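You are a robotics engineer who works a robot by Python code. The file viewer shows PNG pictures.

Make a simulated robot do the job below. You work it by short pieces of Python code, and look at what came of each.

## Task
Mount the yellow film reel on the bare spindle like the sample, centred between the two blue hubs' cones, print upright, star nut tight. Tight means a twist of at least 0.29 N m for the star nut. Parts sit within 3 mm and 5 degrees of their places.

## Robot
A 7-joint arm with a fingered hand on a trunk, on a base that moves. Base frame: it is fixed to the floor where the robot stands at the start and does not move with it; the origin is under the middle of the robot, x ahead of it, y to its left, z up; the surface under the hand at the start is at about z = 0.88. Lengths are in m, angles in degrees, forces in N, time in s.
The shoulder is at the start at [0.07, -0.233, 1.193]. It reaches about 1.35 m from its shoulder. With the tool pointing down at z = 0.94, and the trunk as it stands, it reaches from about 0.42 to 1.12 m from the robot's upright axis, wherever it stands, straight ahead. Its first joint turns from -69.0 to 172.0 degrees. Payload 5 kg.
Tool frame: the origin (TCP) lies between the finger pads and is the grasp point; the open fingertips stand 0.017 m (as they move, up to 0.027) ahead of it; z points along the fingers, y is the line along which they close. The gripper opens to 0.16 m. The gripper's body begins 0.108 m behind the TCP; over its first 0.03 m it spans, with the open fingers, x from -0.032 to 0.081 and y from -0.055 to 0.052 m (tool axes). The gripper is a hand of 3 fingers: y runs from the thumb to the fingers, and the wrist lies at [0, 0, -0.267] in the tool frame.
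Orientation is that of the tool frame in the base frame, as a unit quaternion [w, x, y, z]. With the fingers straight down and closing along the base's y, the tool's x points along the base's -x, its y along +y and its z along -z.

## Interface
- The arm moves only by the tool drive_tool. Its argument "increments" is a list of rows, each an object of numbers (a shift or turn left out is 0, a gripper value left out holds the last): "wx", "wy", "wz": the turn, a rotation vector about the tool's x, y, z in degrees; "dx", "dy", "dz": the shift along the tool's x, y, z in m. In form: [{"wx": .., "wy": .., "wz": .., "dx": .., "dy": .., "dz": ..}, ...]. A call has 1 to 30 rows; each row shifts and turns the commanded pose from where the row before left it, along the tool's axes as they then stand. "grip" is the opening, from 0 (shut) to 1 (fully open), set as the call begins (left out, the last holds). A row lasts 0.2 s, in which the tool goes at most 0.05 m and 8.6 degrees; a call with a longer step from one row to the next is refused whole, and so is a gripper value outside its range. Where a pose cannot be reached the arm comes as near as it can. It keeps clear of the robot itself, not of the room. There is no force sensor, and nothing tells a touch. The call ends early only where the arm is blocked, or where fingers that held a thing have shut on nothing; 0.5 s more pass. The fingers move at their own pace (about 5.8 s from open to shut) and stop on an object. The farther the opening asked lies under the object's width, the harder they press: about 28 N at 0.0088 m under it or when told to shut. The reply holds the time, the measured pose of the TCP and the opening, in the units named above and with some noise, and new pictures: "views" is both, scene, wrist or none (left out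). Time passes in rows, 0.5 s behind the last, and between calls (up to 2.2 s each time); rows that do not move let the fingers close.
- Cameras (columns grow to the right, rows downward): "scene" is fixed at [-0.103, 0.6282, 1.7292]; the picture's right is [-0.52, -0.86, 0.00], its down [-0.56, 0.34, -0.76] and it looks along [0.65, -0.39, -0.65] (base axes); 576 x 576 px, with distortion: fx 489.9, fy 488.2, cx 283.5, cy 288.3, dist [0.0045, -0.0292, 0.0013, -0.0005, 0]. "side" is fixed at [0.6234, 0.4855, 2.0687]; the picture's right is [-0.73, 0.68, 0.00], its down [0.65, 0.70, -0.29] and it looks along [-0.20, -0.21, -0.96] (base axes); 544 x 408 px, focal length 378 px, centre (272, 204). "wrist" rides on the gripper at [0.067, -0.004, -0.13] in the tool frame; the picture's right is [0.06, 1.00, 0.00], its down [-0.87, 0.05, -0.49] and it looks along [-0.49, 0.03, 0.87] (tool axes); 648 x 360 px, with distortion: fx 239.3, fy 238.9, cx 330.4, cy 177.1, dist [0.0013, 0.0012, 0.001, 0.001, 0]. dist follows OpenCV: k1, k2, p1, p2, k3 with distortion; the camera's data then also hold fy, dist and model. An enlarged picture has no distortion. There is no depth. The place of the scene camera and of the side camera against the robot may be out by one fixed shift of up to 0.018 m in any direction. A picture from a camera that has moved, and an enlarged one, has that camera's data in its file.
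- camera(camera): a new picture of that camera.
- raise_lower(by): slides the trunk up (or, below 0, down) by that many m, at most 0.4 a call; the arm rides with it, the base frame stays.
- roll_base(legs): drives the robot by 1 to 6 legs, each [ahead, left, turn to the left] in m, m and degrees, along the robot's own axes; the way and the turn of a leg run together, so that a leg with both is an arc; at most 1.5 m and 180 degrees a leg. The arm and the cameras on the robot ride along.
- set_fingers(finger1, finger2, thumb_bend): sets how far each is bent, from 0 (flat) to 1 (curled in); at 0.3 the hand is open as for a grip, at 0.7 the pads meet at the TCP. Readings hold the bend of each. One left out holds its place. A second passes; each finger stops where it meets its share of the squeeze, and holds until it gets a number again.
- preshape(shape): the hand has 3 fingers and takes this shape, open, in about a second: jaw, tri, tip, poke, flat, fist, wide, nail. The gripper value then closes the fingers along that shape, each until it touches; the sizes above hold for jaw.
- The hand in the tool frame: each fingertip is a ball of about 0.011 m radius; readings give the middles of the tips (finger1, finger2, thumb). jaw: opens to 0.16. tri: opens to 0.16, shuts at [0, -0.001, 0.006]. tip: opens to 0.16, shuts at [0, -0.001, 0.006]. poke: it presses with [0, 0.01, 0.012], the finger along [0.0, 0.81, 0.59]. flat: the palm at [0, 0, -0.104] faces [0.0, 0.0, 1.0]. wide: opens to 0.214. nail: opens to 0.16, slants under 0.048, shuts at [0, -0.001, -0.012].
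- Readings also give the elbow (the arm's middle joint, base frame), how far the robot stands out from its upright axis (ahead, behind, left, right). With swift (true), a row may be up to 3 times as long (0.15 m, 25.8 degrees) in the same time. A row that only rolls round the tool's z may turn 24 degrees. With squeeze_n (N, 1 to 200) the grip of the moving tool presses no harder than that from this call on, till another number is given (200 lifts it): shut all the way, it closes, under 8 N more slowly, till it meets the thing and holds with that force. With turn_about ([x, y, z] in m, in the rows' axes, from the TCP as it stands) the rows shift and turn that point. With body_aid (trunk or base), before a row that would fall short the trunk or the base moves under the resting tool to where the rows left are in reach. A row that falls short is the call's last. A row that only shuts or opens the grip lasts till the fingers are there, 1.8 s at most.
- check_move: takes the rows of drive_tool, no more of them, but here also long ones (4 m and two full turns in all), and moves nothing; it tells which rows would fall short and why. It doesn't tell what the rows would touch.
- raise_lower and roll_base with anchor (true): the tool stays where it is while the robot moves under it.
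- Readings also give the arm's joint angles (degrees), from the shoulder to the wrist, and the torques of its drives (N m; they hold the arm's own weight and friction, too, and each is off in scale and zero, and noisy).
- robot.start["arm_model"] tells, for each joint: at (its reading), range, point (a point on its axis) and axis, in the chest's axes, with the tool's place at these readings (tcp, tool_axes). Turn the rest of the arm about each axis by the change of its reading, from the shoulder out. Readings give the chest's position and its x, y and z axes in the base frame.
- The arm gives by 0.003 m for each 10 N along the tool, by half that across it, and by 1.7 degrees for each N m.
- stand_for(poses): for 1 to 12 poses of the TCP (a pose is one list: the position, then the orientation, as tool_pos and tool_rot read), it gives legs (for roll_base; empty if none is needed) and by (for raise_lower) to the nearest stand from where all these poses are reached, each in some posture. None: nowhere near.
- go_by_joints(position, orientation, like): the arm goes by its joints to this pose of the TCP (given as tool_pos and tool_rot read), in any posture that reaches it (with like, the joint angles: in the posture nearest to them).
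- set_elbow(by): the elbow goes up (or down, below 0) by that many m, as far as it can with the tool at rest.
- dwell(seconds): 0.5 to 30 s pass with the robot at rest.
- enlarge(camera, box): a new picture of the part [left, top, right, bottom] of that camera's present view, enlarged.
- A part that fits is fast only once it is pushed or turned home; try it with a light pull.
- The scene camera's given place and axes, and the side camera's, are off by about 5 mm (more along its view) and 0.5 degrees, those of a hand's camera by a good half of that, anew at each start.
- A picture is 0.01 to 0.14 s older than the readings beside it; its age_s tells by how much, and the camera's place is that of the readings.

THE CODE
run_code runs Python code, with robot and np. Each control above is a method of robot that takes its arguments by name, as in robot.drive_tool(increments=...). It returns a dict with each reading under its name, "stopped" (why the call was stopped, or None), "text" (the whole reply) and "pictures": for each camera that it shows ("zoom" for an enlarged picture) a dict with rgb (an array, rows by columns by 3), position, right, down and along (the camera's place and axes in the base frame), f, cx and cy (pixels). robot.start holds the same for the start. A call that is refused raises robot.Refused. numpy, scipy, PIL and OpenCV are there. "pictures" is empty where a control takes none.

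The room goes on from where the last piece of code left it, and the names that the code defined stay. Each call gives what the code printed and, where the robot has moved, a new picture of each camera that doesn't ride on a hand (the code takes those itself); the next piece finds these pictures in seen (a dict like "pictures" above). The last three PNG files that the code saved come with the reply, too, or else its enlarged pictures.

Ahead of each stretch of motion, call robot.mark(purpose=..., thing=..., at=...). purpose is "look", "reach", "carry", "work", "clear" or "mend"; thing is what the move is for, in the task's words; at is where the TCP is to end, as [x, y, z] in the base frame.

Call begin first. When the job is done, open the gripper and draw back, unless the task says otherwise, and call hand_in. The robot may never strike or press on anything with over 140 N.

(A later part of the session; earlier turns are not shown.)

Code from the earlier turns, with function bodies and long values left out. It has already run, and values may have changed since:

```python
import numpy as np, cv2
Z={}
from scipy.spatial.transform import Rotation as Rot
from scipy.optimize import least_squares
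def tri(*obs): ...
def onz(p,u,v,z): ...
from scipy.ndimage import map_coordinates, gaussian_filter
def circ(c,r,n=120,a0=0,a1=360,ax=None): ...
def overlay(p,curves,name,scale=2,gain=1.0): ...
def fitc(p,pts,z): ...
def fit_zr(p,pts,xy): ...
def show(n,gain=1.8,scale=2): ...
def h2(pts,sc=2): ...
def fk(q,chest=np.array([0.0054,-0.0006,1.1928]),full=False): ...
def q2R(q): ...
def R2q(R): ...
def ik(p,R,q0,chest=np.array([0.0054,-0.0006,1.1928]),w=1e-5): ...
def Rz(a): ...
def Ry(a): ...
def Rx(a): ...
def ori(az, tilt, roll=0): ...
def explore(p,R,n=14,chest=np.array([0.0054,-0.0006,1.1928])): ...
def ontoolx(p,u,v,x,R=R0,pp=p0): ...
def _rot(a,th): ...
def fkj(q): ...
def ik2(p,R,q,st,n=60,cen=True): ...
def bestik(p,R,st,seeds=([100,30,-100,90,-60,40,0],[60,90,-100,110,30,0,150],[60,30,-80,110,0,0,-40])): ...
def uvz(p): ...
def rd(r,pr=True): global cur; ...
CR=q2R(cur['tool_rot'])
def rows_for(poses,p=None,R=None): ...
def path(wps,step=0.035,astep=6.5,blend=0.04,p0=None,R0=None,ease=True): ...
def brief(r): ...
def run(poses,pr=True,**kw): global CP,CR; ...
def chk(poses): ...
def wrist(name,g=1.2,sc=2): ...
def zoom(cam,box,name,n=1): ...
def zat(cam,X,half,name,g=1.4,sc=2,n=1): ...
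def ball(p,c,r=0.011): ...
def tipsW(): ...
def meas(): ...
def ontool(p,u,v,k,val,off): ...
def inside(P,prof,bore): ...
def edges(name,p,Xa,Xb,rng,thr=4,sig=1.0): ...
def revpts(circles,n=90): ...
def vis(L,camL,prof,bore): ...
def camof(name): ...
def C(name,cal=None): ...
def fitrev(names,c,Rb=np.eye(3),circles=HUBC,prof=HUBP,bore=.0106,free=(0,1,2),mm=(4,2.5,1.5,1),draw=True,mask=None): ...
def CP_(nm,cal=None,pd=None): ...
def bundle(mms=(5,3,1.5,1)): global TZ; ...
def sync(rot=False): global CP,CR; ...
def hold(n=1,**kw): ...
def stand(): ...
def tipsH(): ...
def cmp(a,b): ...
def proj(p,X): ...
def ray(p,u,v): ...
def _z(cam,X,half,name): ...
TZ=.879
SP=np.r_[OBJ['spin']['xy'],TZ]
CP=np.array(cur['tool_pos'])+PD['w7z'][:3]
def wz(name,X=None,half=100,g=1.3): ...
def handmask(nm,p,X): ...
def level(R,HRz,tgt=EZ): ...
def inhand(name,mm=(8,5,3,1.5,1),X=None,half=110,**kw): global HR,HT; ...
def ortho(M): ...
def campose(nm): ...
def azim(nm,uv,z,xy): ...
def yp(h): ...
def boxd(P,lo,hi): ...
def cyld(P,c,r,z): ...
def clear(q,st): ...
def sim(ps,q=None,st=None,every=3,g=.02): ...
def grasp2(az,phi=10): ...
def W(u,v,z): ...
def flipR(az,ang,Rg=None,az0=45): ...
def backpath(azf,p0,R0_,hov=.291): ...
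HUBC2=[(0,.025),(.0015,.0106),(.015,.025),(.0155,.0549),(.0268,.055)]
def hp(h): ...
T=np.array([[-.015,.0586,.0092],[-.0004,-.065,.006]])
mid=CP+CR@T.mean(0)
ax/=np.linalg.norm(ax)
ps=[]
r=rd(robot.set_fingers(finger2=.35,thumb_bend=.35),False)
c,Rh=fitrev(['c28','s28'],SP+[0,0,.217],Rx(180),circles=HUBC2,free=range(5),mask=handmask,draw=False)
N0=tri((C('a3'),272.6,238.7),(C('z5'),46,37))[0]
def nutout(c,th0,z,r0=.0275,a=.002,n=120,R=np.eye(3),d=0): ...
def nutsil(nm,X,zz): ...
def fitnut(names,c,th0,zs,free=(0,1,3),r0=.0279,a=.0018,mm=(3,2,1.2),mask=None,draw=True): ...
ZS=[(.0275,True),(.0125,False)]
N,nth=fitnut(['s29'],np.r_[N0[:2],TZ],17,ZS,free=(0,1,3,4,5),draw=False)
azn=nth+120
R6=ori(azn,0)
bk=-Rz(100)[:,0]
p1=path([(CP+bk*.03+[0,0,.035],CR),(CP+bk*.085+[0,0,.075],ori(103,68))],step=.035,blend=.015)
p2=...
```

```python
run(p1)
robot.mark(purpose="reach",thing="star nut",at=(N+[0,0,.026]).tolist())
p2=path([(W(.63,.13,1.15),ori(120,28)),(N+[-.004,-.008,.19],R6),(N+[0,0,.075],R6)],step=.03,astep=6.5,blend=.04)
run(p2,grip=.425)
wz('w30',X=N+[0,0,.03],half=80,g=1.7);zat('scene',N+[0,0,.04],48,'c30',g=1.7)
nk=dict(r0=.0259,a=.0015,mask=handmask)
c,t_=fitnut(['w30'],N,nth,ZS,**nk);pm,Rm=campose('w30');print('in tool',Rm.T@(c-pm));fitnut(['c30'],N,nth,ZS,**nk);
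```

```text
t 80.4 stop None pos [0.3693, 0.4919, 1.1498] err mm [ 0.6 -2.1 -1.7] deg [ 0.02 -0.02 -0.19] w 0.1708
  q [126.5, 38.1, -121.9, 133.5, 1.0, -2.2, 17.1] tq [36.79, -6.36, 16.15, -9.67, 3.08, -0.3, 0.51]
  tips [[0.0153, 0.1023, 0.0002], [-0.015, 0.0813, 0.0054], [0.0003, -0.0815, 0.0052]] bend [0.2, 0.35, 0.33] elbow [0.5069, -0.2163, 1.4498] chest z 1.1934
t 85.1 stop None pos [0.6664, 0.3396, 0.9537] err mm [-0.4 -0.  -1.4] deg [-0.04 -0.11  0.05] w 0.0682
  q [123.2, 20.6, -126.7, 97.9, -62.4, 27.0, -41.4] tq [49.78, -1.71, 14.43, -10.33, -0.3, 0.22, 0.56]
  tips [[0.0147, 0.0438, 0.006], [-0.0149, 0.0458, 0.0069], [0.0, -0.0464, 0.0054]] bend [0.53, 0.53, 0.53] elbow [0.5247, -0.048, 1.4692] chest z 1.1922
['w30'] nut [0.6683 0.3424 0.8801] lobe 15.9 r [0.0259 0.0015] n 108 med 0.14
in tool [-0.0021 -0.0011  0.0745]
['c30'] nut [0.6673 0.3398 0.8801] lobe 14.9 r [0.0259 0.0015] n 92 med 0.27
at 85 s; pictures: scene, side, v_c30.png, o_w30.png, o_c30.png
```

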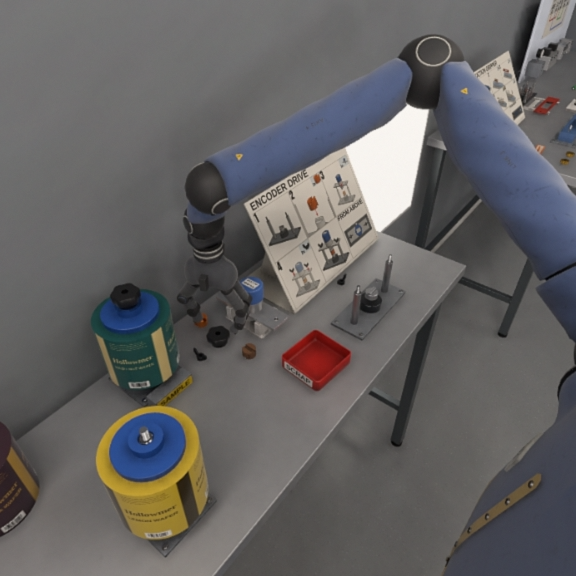

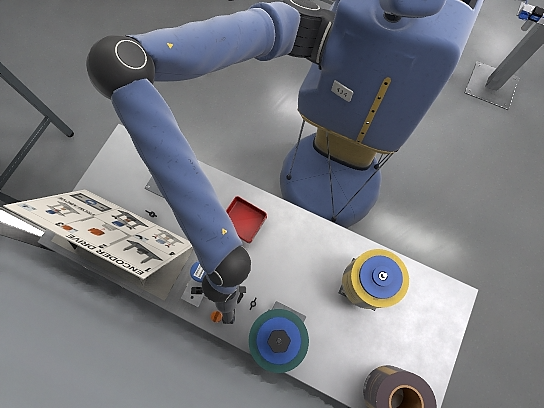

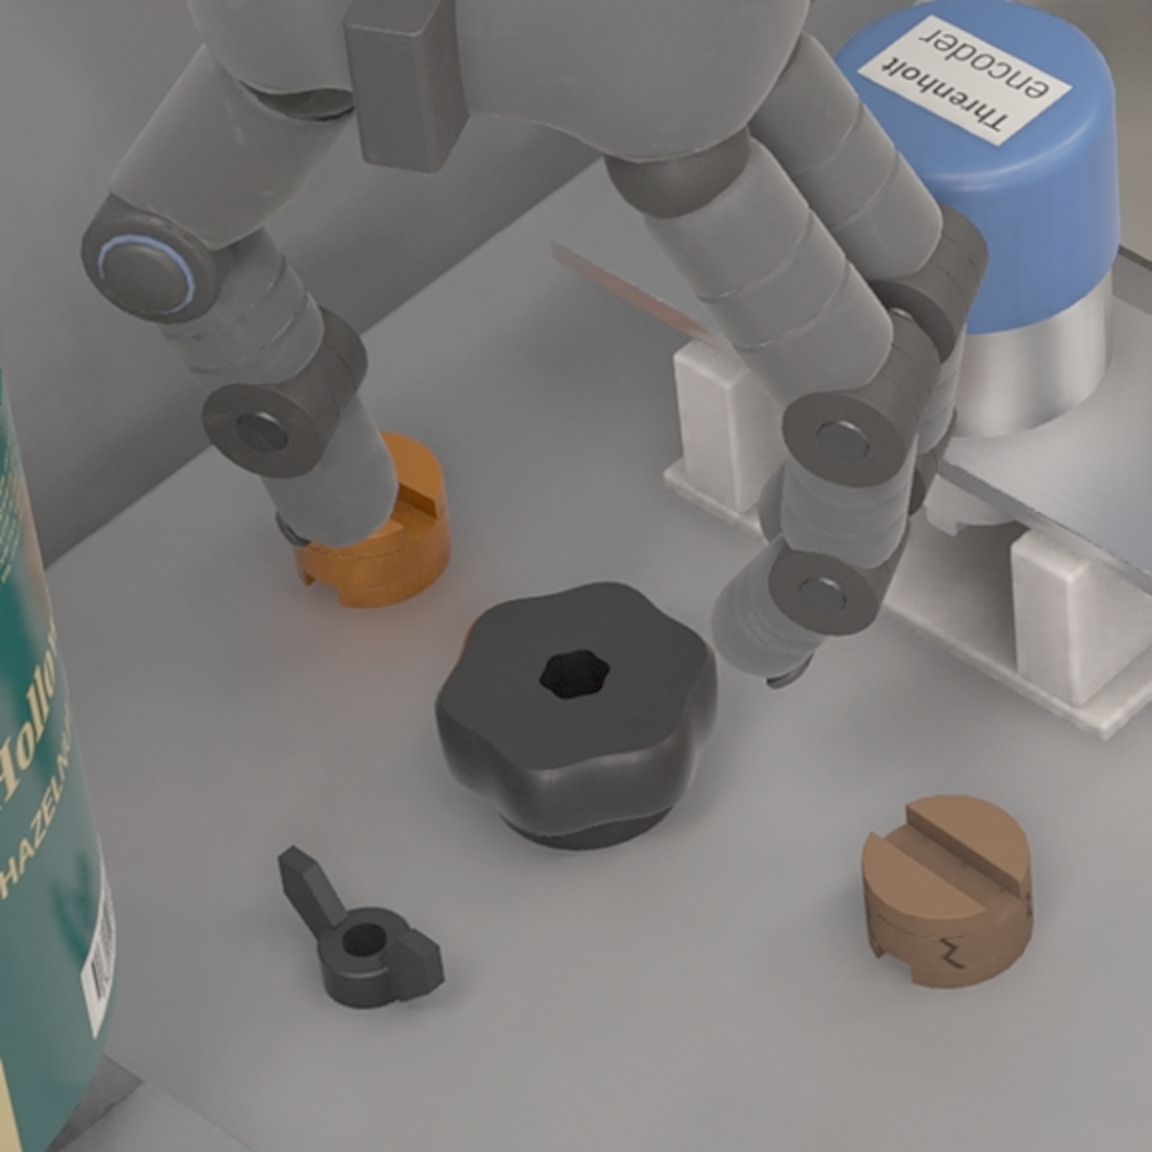

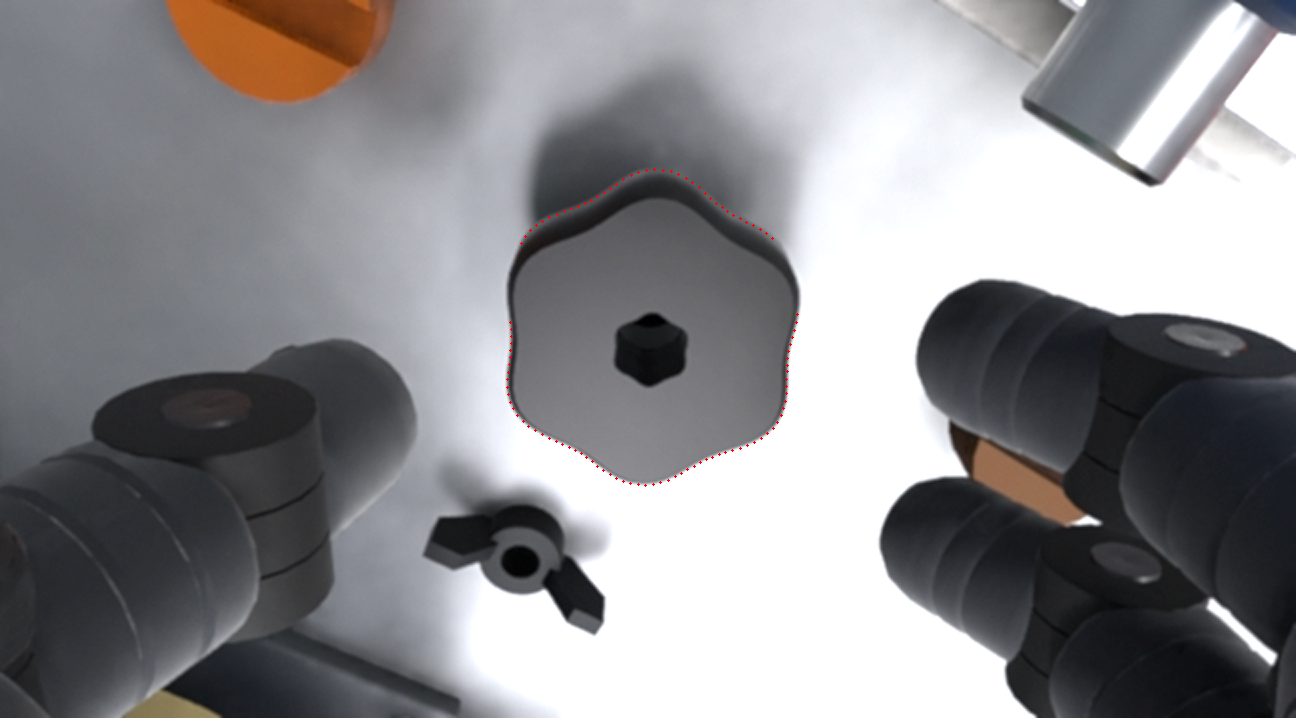

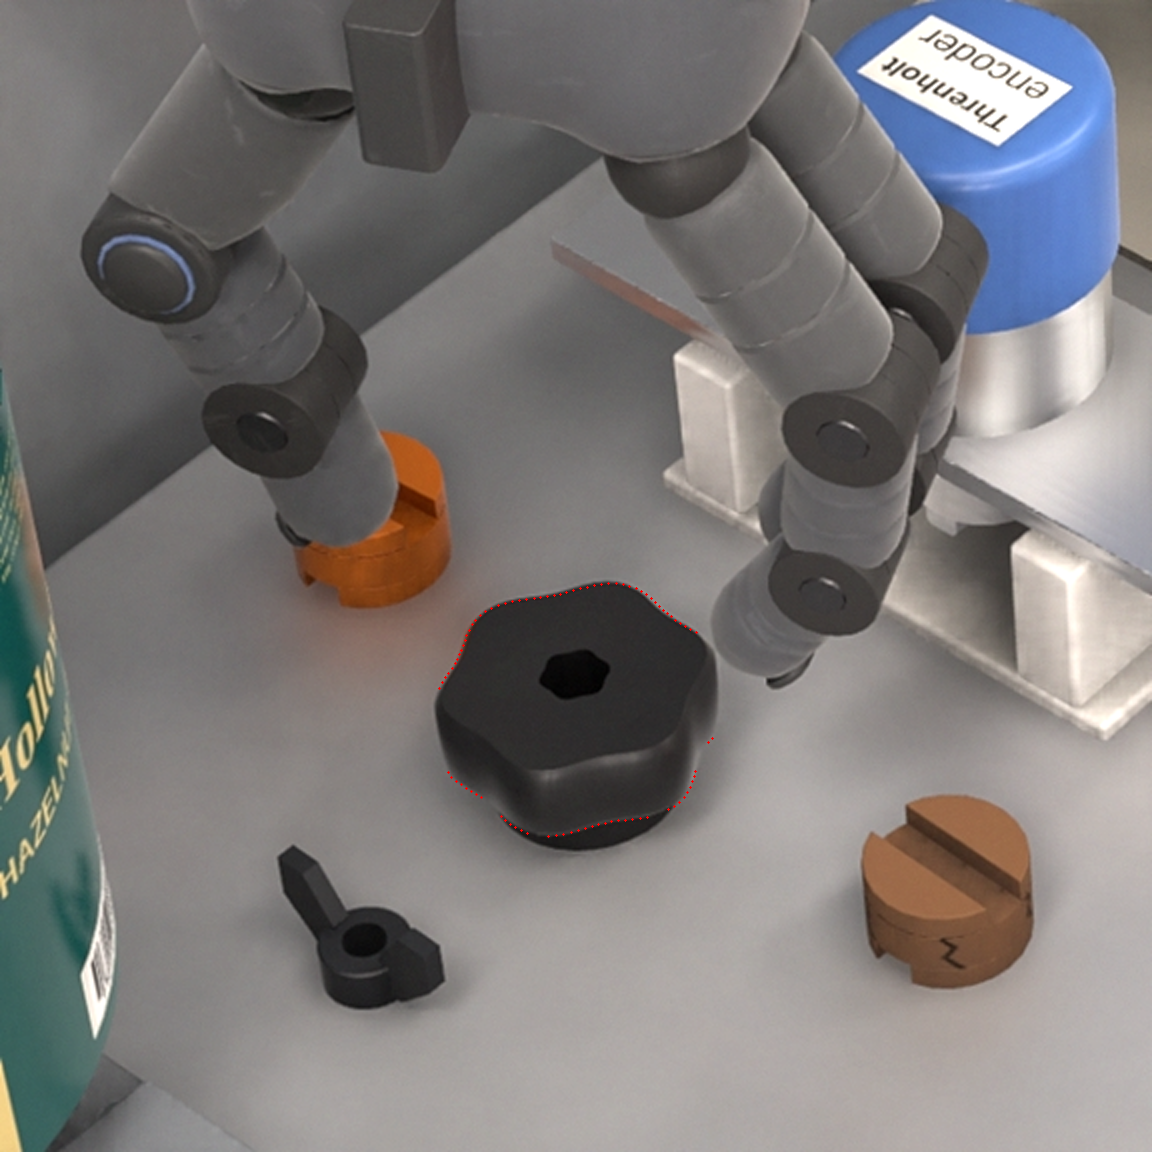

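```python
ZS=[(.0288,True),(.0125,False)];nk=dict(r0=.0259,a=.0016,mask=handmask)
c,t_=fitnut(['w30'],N,nth,ZS,draw=False,**nk);t=Rm.T@(c-pm);print(t, Rm.T@(onz(C('w30'),*h2([(651,349)])[0],TZ+.030)-pm))
g=CP+CR@[t[0],t[1]+.0005,t[2]-.0262]
run(path([(g+[0,0,.025],R6),(g,R6)],step=.015,blend=.008))
wz('w31',X=N+[0,0,.03],half=80,g=1.7);c,t_=fitnut(['w31'],N,nth,ZS,draw=False,**nk);pm,Rm=campose('w31');t=Rm.T@(c-pm);print('in tool',t)
assert np.linalg.norm(t[:2])<.003
hold(2,grip=0,squeeze_n=15)
wz('w32',X=N+[0,0,.03],half=80,g=1.7);c,t_=fitnut(['w32'],N,nth,ZS,**nk);pm,Rm=campose('w32');NT=Rm.T@(c-pm);print('in tool',NT)
zat('scene',N+[0,0,.03],48,'c32',g=1.7)
```

```text
['w30'] nut [0.6688 0.3419 0.8801] lobe 16.0 r [0.0259 0.0016] n 86 med 0.12
[-0.0013 -0.0011  0.0745] [-0.0015 -0.001   0.0445]
t 86.6 stop None pos [0.6675, 0.3401, 0.9059] err mm [ 1.2 -0.9 -0.9] deg [-0.04 -0.11  0.05] w 0.0682
  q [119.6, 20.5, -127.1, 98.0, -60.9, 23.5, -40.7] tq [49.47, -1.35, 15.67, -9.29, 0.11, 0.17, 0.67]
  tips [[0.0147, 0.0438, 0.006], [-0.0149, 0.0458, 0.0069], [0.0, -0.0464, 0.0054]] bend [0.53, 0.53, 0.53] elbow [0.5383, -0.0415, 1.4354] chest z 1.1921
['w31'] nut [0.6677 0.3414 0.8801] lobe 15.8 r [0.0259 0.0016] n 92 med 0.13
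in tool [-0.0004 -0.0004  0.0266]
t 88.6 stop None pos [0.6674, 0.3401, 0.9062] err mm [ 1.1 -0.9 -0.6] deg [-0.04 -0.11  0.05] w 0.0433
  q [119.6, 20.5, -127.1, 98.1, -60.9, 23.5, -40.7] tq [50.04, -2.5, 15.92, -9.12, -0.26, 0.31, 0.29]
  tips [[0.0151, 0.0317, 0.006], [-0.0148, 0.0325, 0.0061], [0.0, -0.0316, 0.004]] bend [0.59, 0.59, 0.6] elbow [0.5399, -0.0397, 1.4386] chest z 1.1922
['w32'] nut [0.6639 0.3379 0.8801] lobe 16.4 r [0.0259 0.0016] n 69 med 0.09
in tool [-0.0006  0.0047  0.0269]
at 89 s; pictures: scene, side, v_w32.png, o_w32.png, v_c32.png
```

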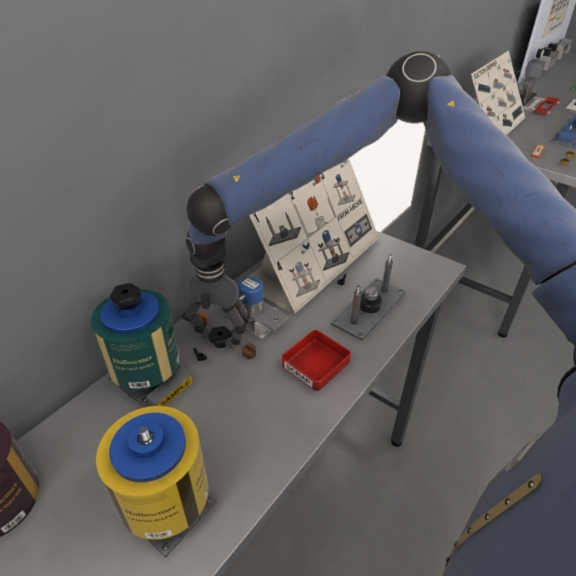

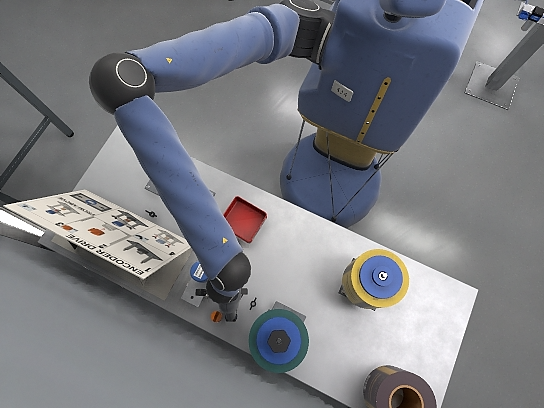

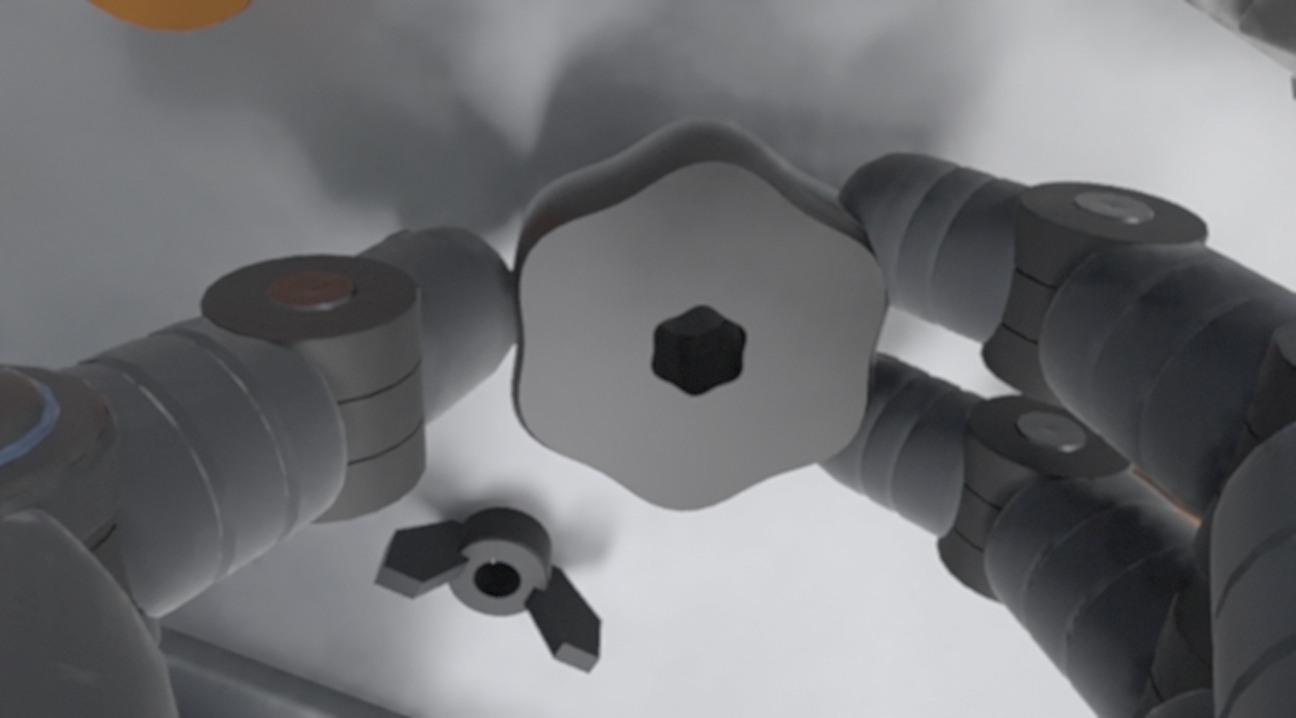

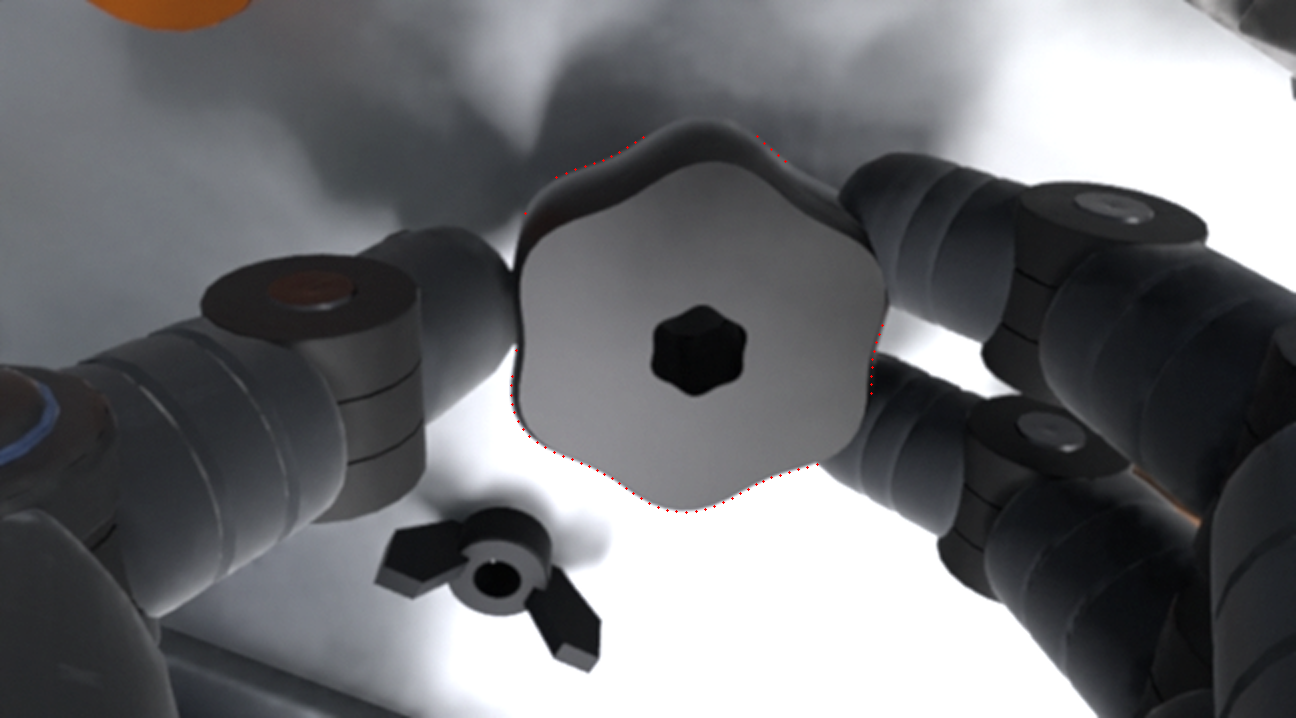

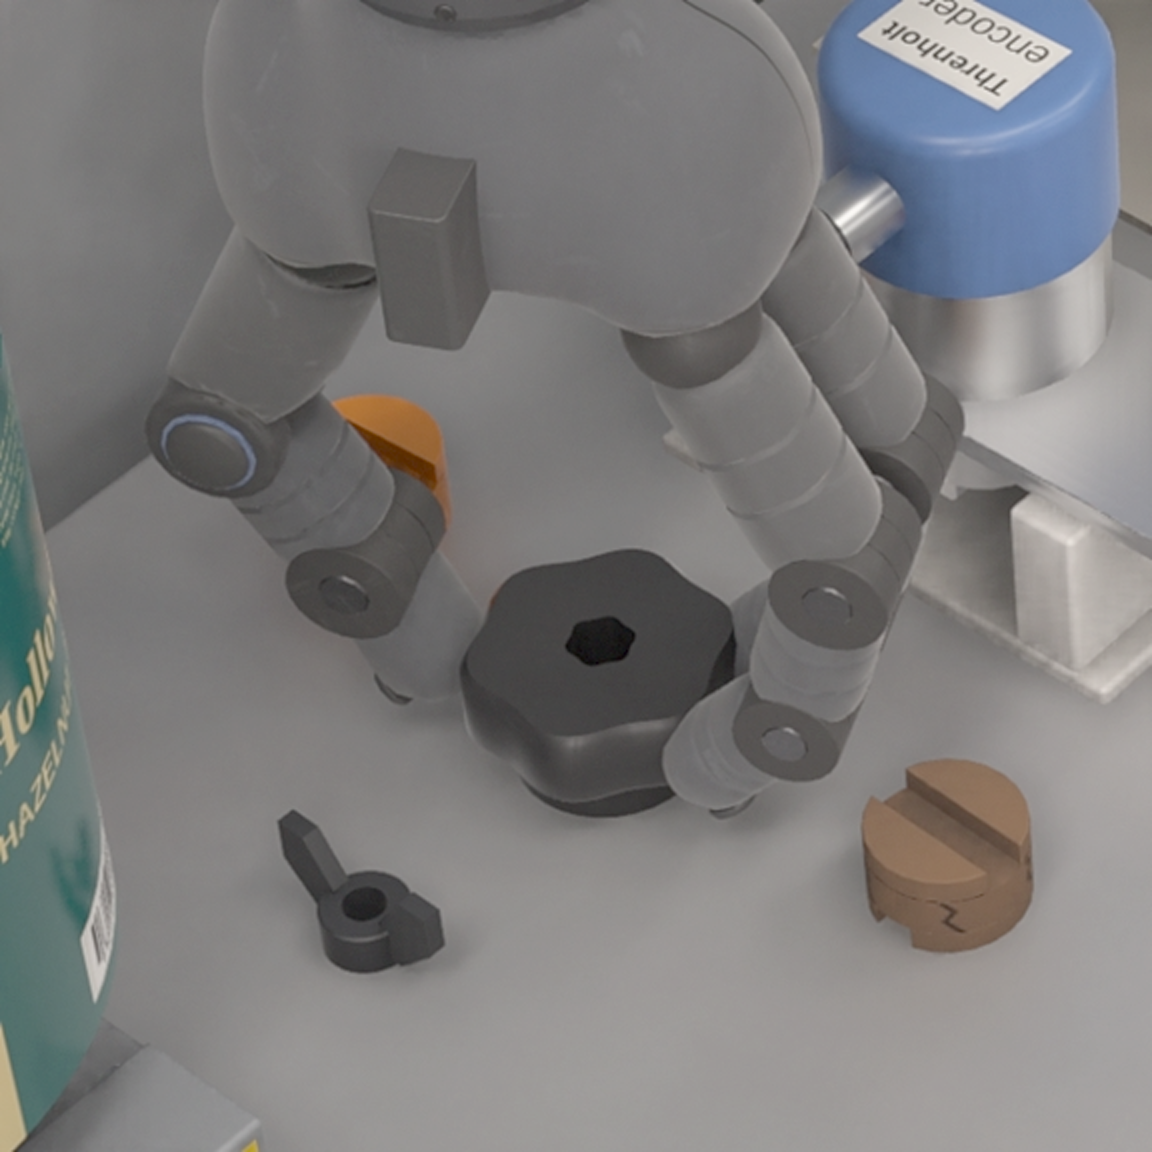

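```python
R7=ori(276,0);hov=SP+[0,0,.236+.007]-R7@NT
robot.mark(purpose="carry",thing="star nut",at=(SP+[0,0,.235]-R7@NT).tolist())
ps=path([(CP+[0,0,.11],R6),(W(.62,.12,1.15),ori(165,0)),(W(.56,.28,1.185),ori(225,0)),(hov+[0,0,.03],R7),(hov,R7)],step=.035,astep=8,blend=.03)
sim(ps,every=3);chk(ps);run(ps)
pm,Rm=meas();wz('w33',X=pm+Rm@[0,0,-.003],half=80,g=1.7);zat('scene',SP+[0,0,.25],48,'c33',g=1.7);zat('side',SP+[0,0,.26],34,'s33',g=1.7)
```

```text
0 [ 119.   21. -126.   97.  -62.   24.  -41.] 0.0 -0.02 enc hand 0.062 [ 0.49 -0.23  1.44]
3 [ 124.   21. -124.   96.  -67.   30.  -44.] 0.0 -0.005 enc hand 0.072 [ 0.46 -0.24  1.48]
6 [ 131.   22. -121.  103.  -69.   34.  -53.] 0.0 0.026 sample hand 0.127 [ 0.42 -0.24  1.53]
9 [ 138.   22. -118.  108.  -69.   40.  -64.] 0.0 0.058 sample hand 0.194 [ 0.38 -0.24  1.58]
12 [ 140.   17. -116.  107.  -66.   42.  -81.] 0.0 0.103 sample hand 0.205 [ 0.38 -0.2   1.6 ]
15 [ 141.   12. -114.  106.  -64.   45.  -99.] 0.0 0.091 stud hand 0.223 [ 0.37 -0.15  1.62]
18 [ 142.    6. -113.  103.  -60.   47. -117.] 0.0 0.065 stud hand 0.217 [ 0.37 -0.09  1.63]
21 [ 143.    0. -113.  100.  -56.   49. -136.] 0.0 0.07 stud hand 0.197 [ 0.36 -0.03  1.64]
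24 [ 143.   -4. -114.   98.  -52.   49. -148.] 0.0 0.066 stud hand 0.174 [0.36 0.02 1.63]
25 [ 142.   -4. -114.   98.  -52.   48. -147.] 0.0 0.061 stud hand 0.163 [0.36 0.02 1.63]
26 rows: every row is in reach
fingertips at the last pose, as now bent (base frame): [[0.38, 0.603, 1.143], [0.384, 0.573, 1.143], [0.318, 0.581, 1.145]]
t 94.2 stop None pos [0.3481, 0.5842, 1.1485] err mm [-0.7 -0.6 -1.6] deg [-0.18  0.32 -0.09] w 0.0433
  q [145.4, -5.2, -117.0, 99.1, -46.2, 49.4, -144.2] tq [34.87, 18.16, 10.11, -16.3, 0.25, 0.03, 0.26]
  tips [[0.0151, 0.0317, 0.006], [-0.0148, 0.0325, 0.0061], [0.0, -0.0316, 0.004]] bend [0.59, 0.59, 0.6] elbow [0.3105, 0.1421, 1.6413] chest z 1.1931
at 94 s; pictures: scene, side, v_w33.png, v_c33.png, v_s33.png
```

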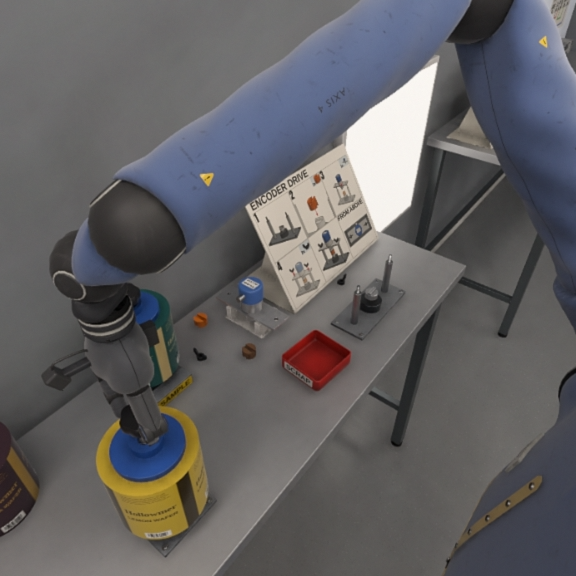

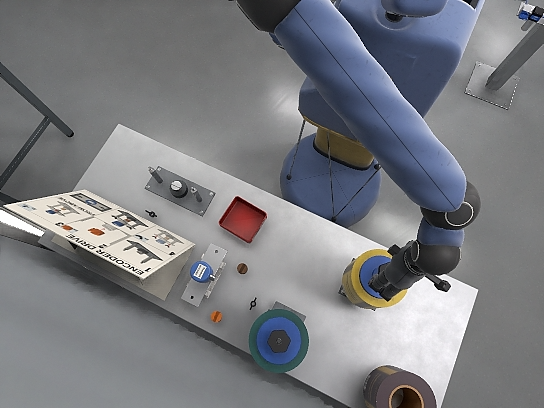

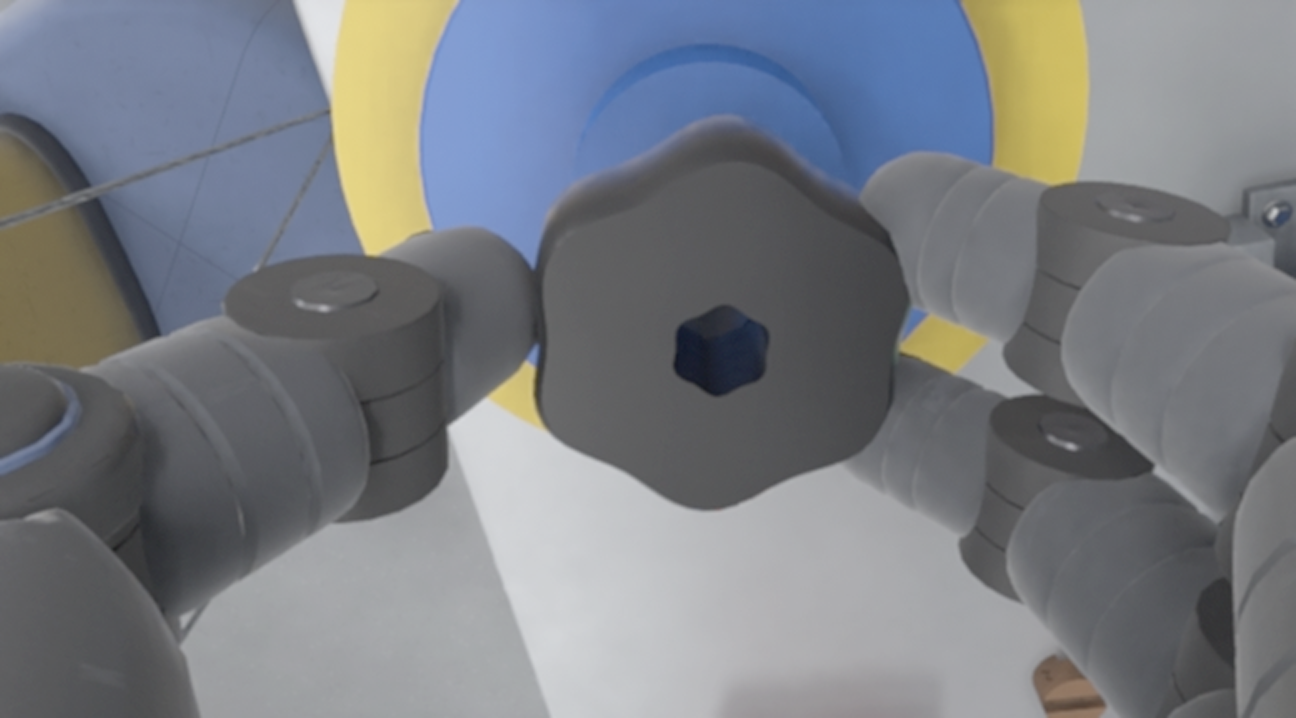

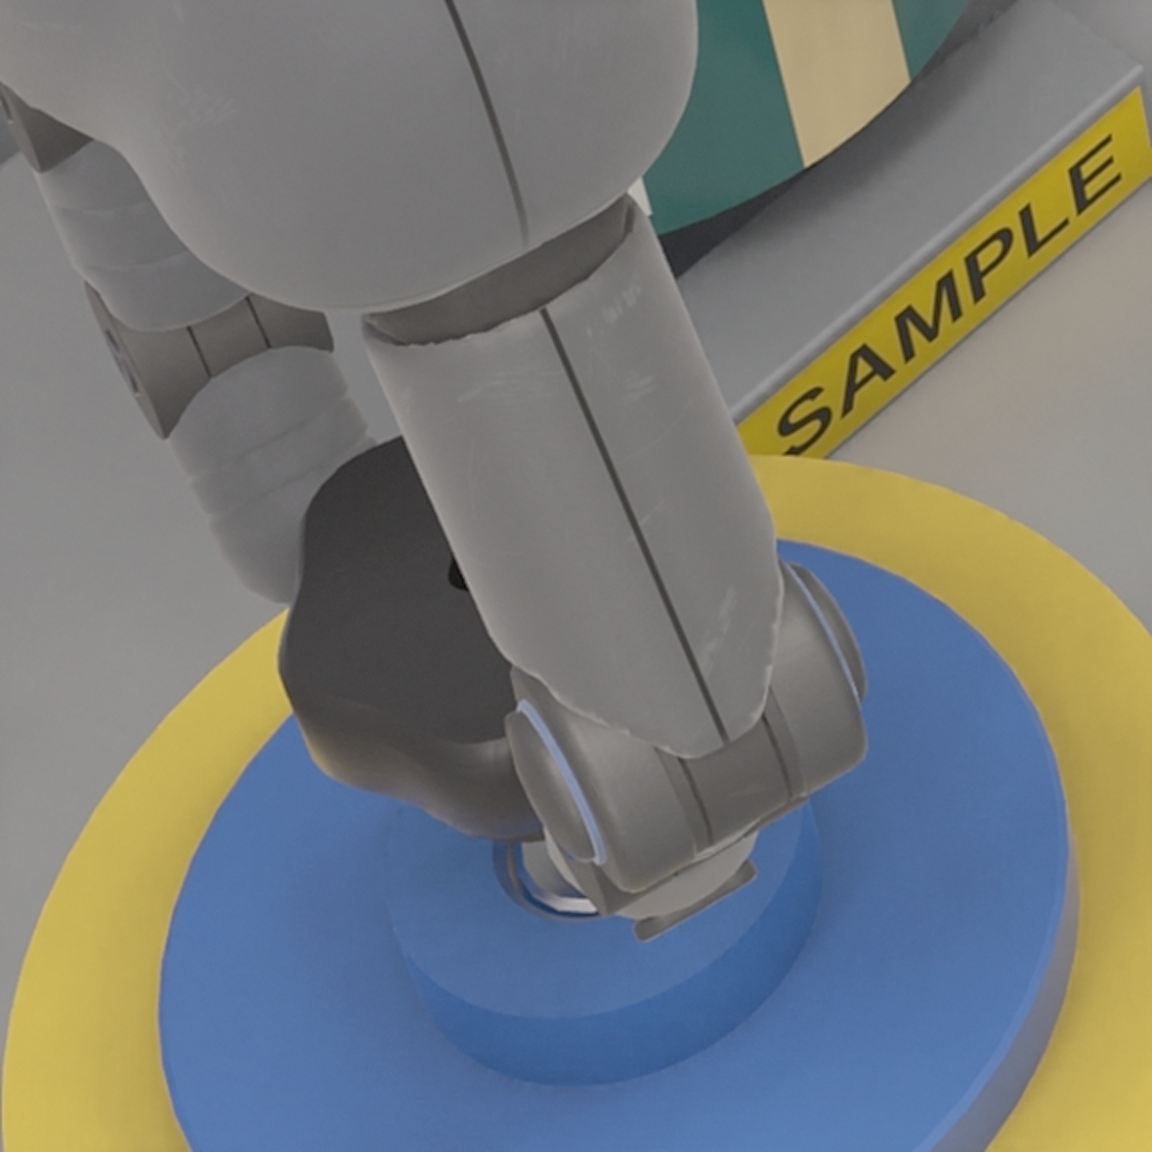

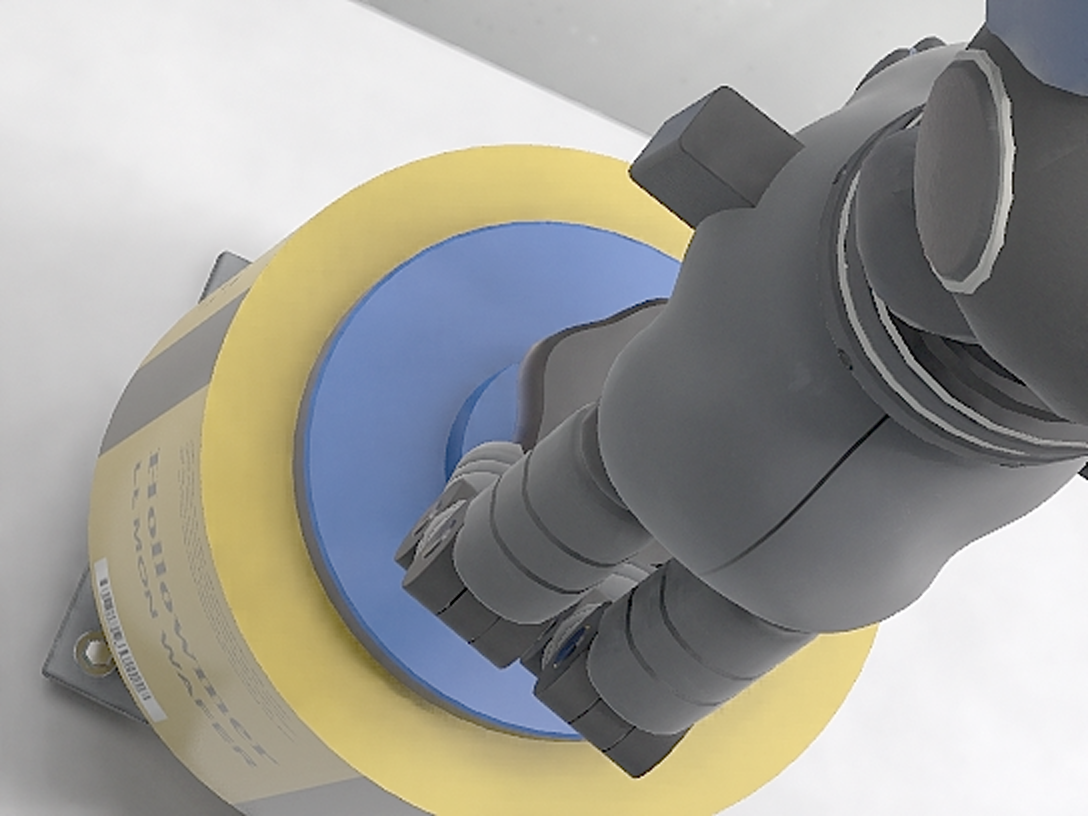

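```python
TOPP=[(.049,.075),(.189,.075),(.1891,.055),(.201,.055),(.2011,.025),(.216,.025)]
TOPC=[(.2005,.0549),(.216,.025)]
def nutmask(h):
    def m(nm,p,X):
        c=SP+[0,0,h+.02];d=X-p['position'];d/=np.linalg.norm(d,axis=1)[:,None];t=d@(c-p['position'])
        return handmask(nm,p,X)&(np.linalg.norm(c-p['position']-d*t[:,None],axis=1)>.031)
    return m
pm,Rm=campose('w33')
ch,_=fitrev(['w33'],SP,circles=TOPC,prof=TOPP,bore=-1,mask=nutmask(.243))
cn,t_=fitnut(['w33'],pm+Rm@NT,276-120,ZS,**nk);print('nut in tool',Rm.T@(cn-pm),'nut-axis',(cn-ch)*1e3)
cf,t_=fitnut(['c33','s33'],SP+[0,0,.243],276-120,ZS,free=(0,1,2,3),**nk);print((cf-SP)*1e3)
```

```text
['w33'] c [0.3545 0.5856 0.8813] tilt [0. 0.] n 46 med mm 0.02
['w33'] nut [0.3546 0.5833 1.1235] lobe 36.2 r [0.0259 0.0016] n 77 med 0.29
nut in tool [-0.0019  0.0049  0.0269] nut-axis [  0.077   -2.2776 242.2055]
['c33', 's33'] nut [0.3513 0.5838 1.126 ] lobe 35.3 r [0.0259 0.0016] n 43 med 0.12
[ -2.2434  -0.8824 245.8842]
at 94 s; pictures: o_w33.png, o_c33.png, o_s33.png
```

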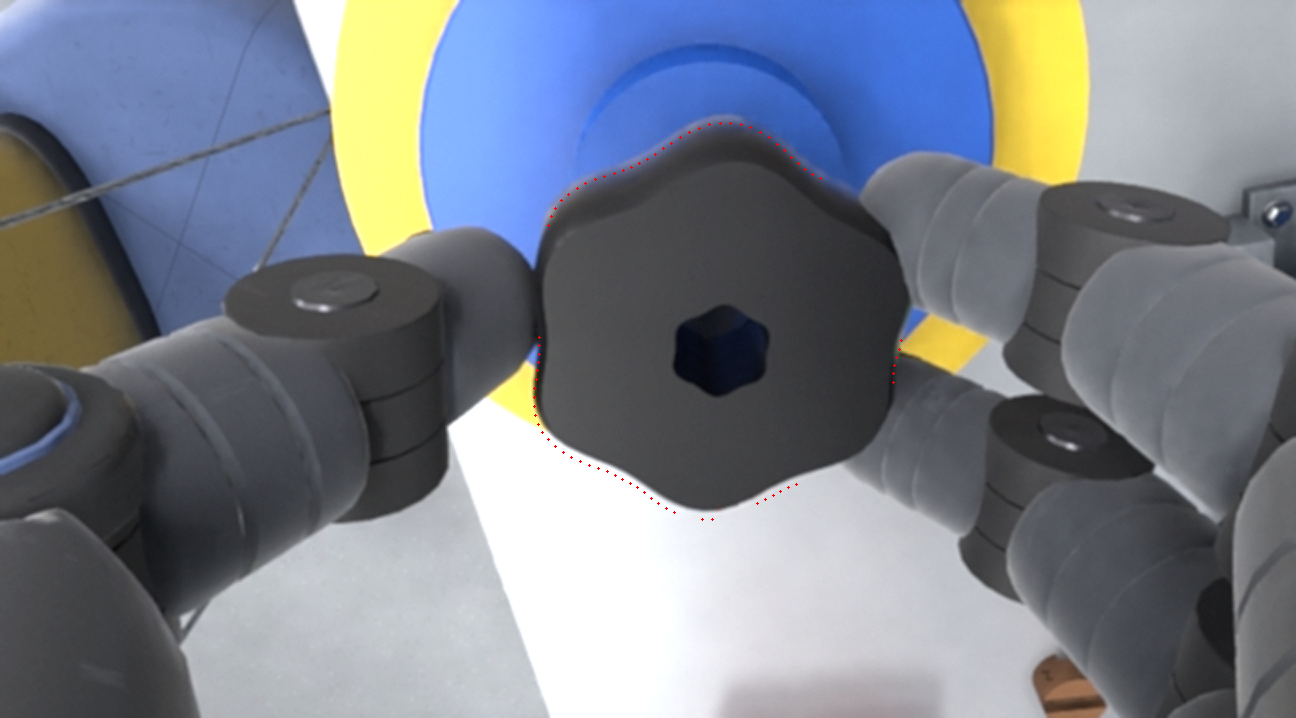

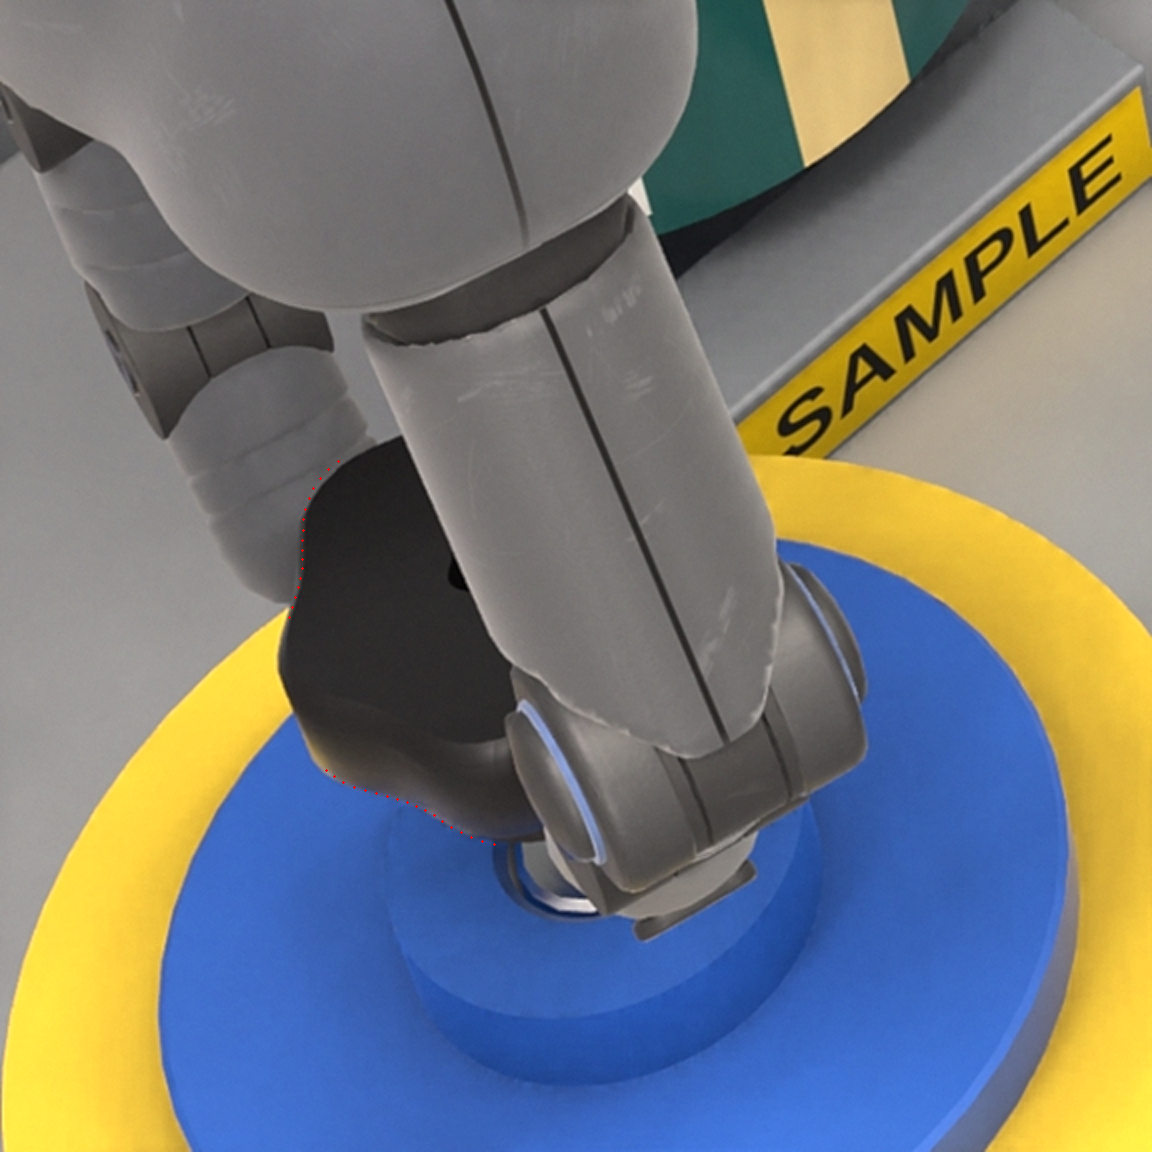

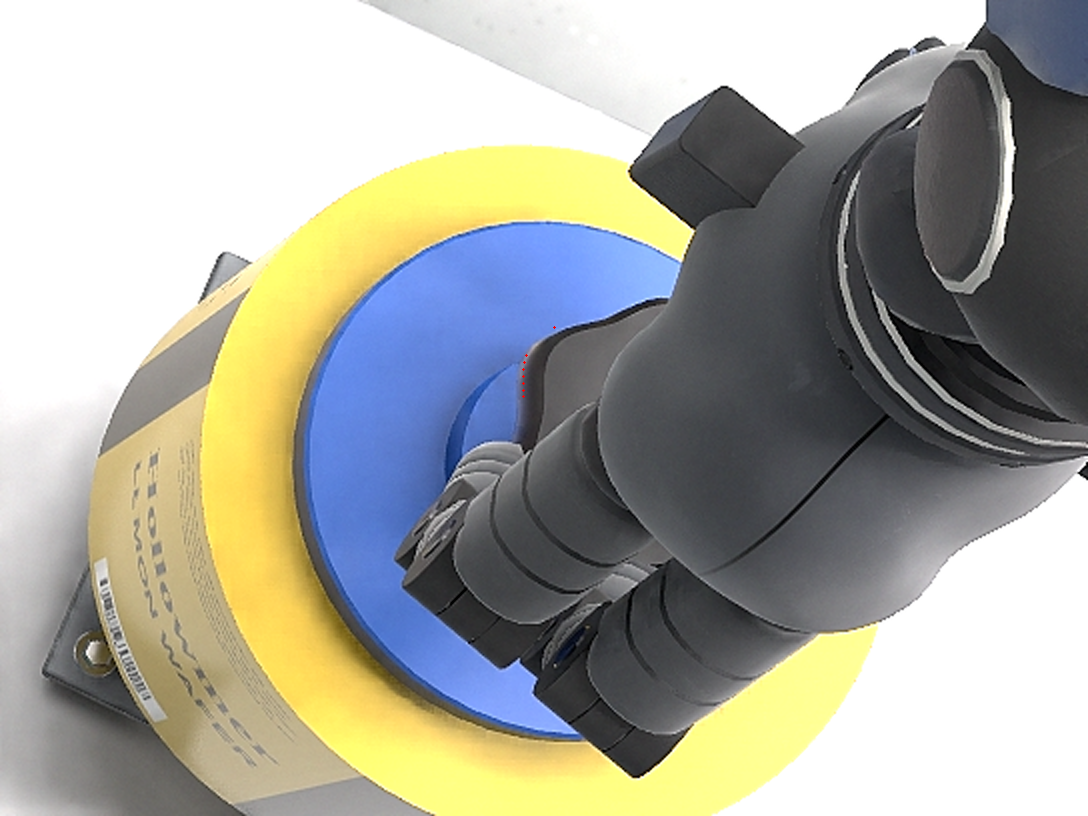

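```python
def hole(nm,X):
    p=C(nm);g=gaussian_filter(Z[nm]['rgb'][...,:2].mean(2),1);u,v=proj(p,X)[0];sc=p['f']/((X-p['position'])@p['along'])
    yy,xx=np.mgrid[:g.shape[0],:g.shape[1]]
    for it in range(2):
        d=np.hypot(xx-u,yy-v)/sc;ring=np.median(g[(d>.009)&(d<.013)]);m=(d<.011)&(g<ring*.55);u,v=xx[m].mean(),yy[m].mean()
    return u,v,m.sum()/sc**2*1e6
def nutstate(nm,h):
    pm,Rm=meas();zoom('wrist',[160,45,506,237],nm,3);show(nm,1.7);pm,Rm=campose(nm)
    import io,contextlib
    with contextlib.redirect_stdout(io.StringIO()): ch,_=fitrev([nm],SP,circles=TOPC,prof=TOPP,bore=-1,mask=nutmask(h),draw=False)
    u,v,A=hole(nm,ch+[0,0,h+.03]);o,d=ray(C(nm),u,v);t=((ch-o)[:2]@d[:2])/(d[:2]@d[:2]);X=o+d*t
    hn=X[2]-ch[2]-.03;ax=Rm.T@(ch+[0,0,h]-pm)
    print('nut h %.1f lat %.1f A %d | tcp h %.1f | axis in tool %s'%(hn*1e3,np.linalg.norm((X-ch)[:2])*1e3,A,(pm-ch)[2]*1e3,(ax[:2]*1e3).round(1)),'hole px',round(u,1),round(v,1));return hn,(pm-ch)[2],ax
nutstate('w34',.2425)
g=CP+[0,.001,0]
run(path([(g+[0,0,-.003],R7),(g+[0,0,-.0105],R7)],step=.003,blend=.001))
nutstate('w35',.233);zat('scene',SP+[0,0,.25],48,'c35',g=1.7)
```

```text
nut h 244.0 lat 0.1 A 113 | tcp h 269.0 | axis in tool [0.4 5. ] hole px 341.1 228.0
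t 95.6 stop None pos [0.3496, 0.5864, 1.1393] err mm [ 0.8  0.6 -0.3] deg [-0.16 -0.01 -0.16] w 0.0427
  q [144.9, -5.7, -117.2, 99.3, -46.1, 48.4, -144.0] tq [34.7, 18.93, 7.11, -17.51, 0.17, 0.26, 0.52]
  tips [[0.0151, 0.0317, 0.006], [-0.0148, 0.0325, 0.0061], [-0.0002, -0.031, 0.0049]] bend [0.59, 0.59, 0.6] elbow [0.3125, 0.1481, 1.638] chest z 1.1931
nut h 231.6 lat 0.8 A 112 | tcp h 258.5 | axis in tool [-0.6  3.8] hole px 340.0 227.9
at 96 s; pictures: scene, side, v_w34.png, v_w35.png, v_c35.png
```

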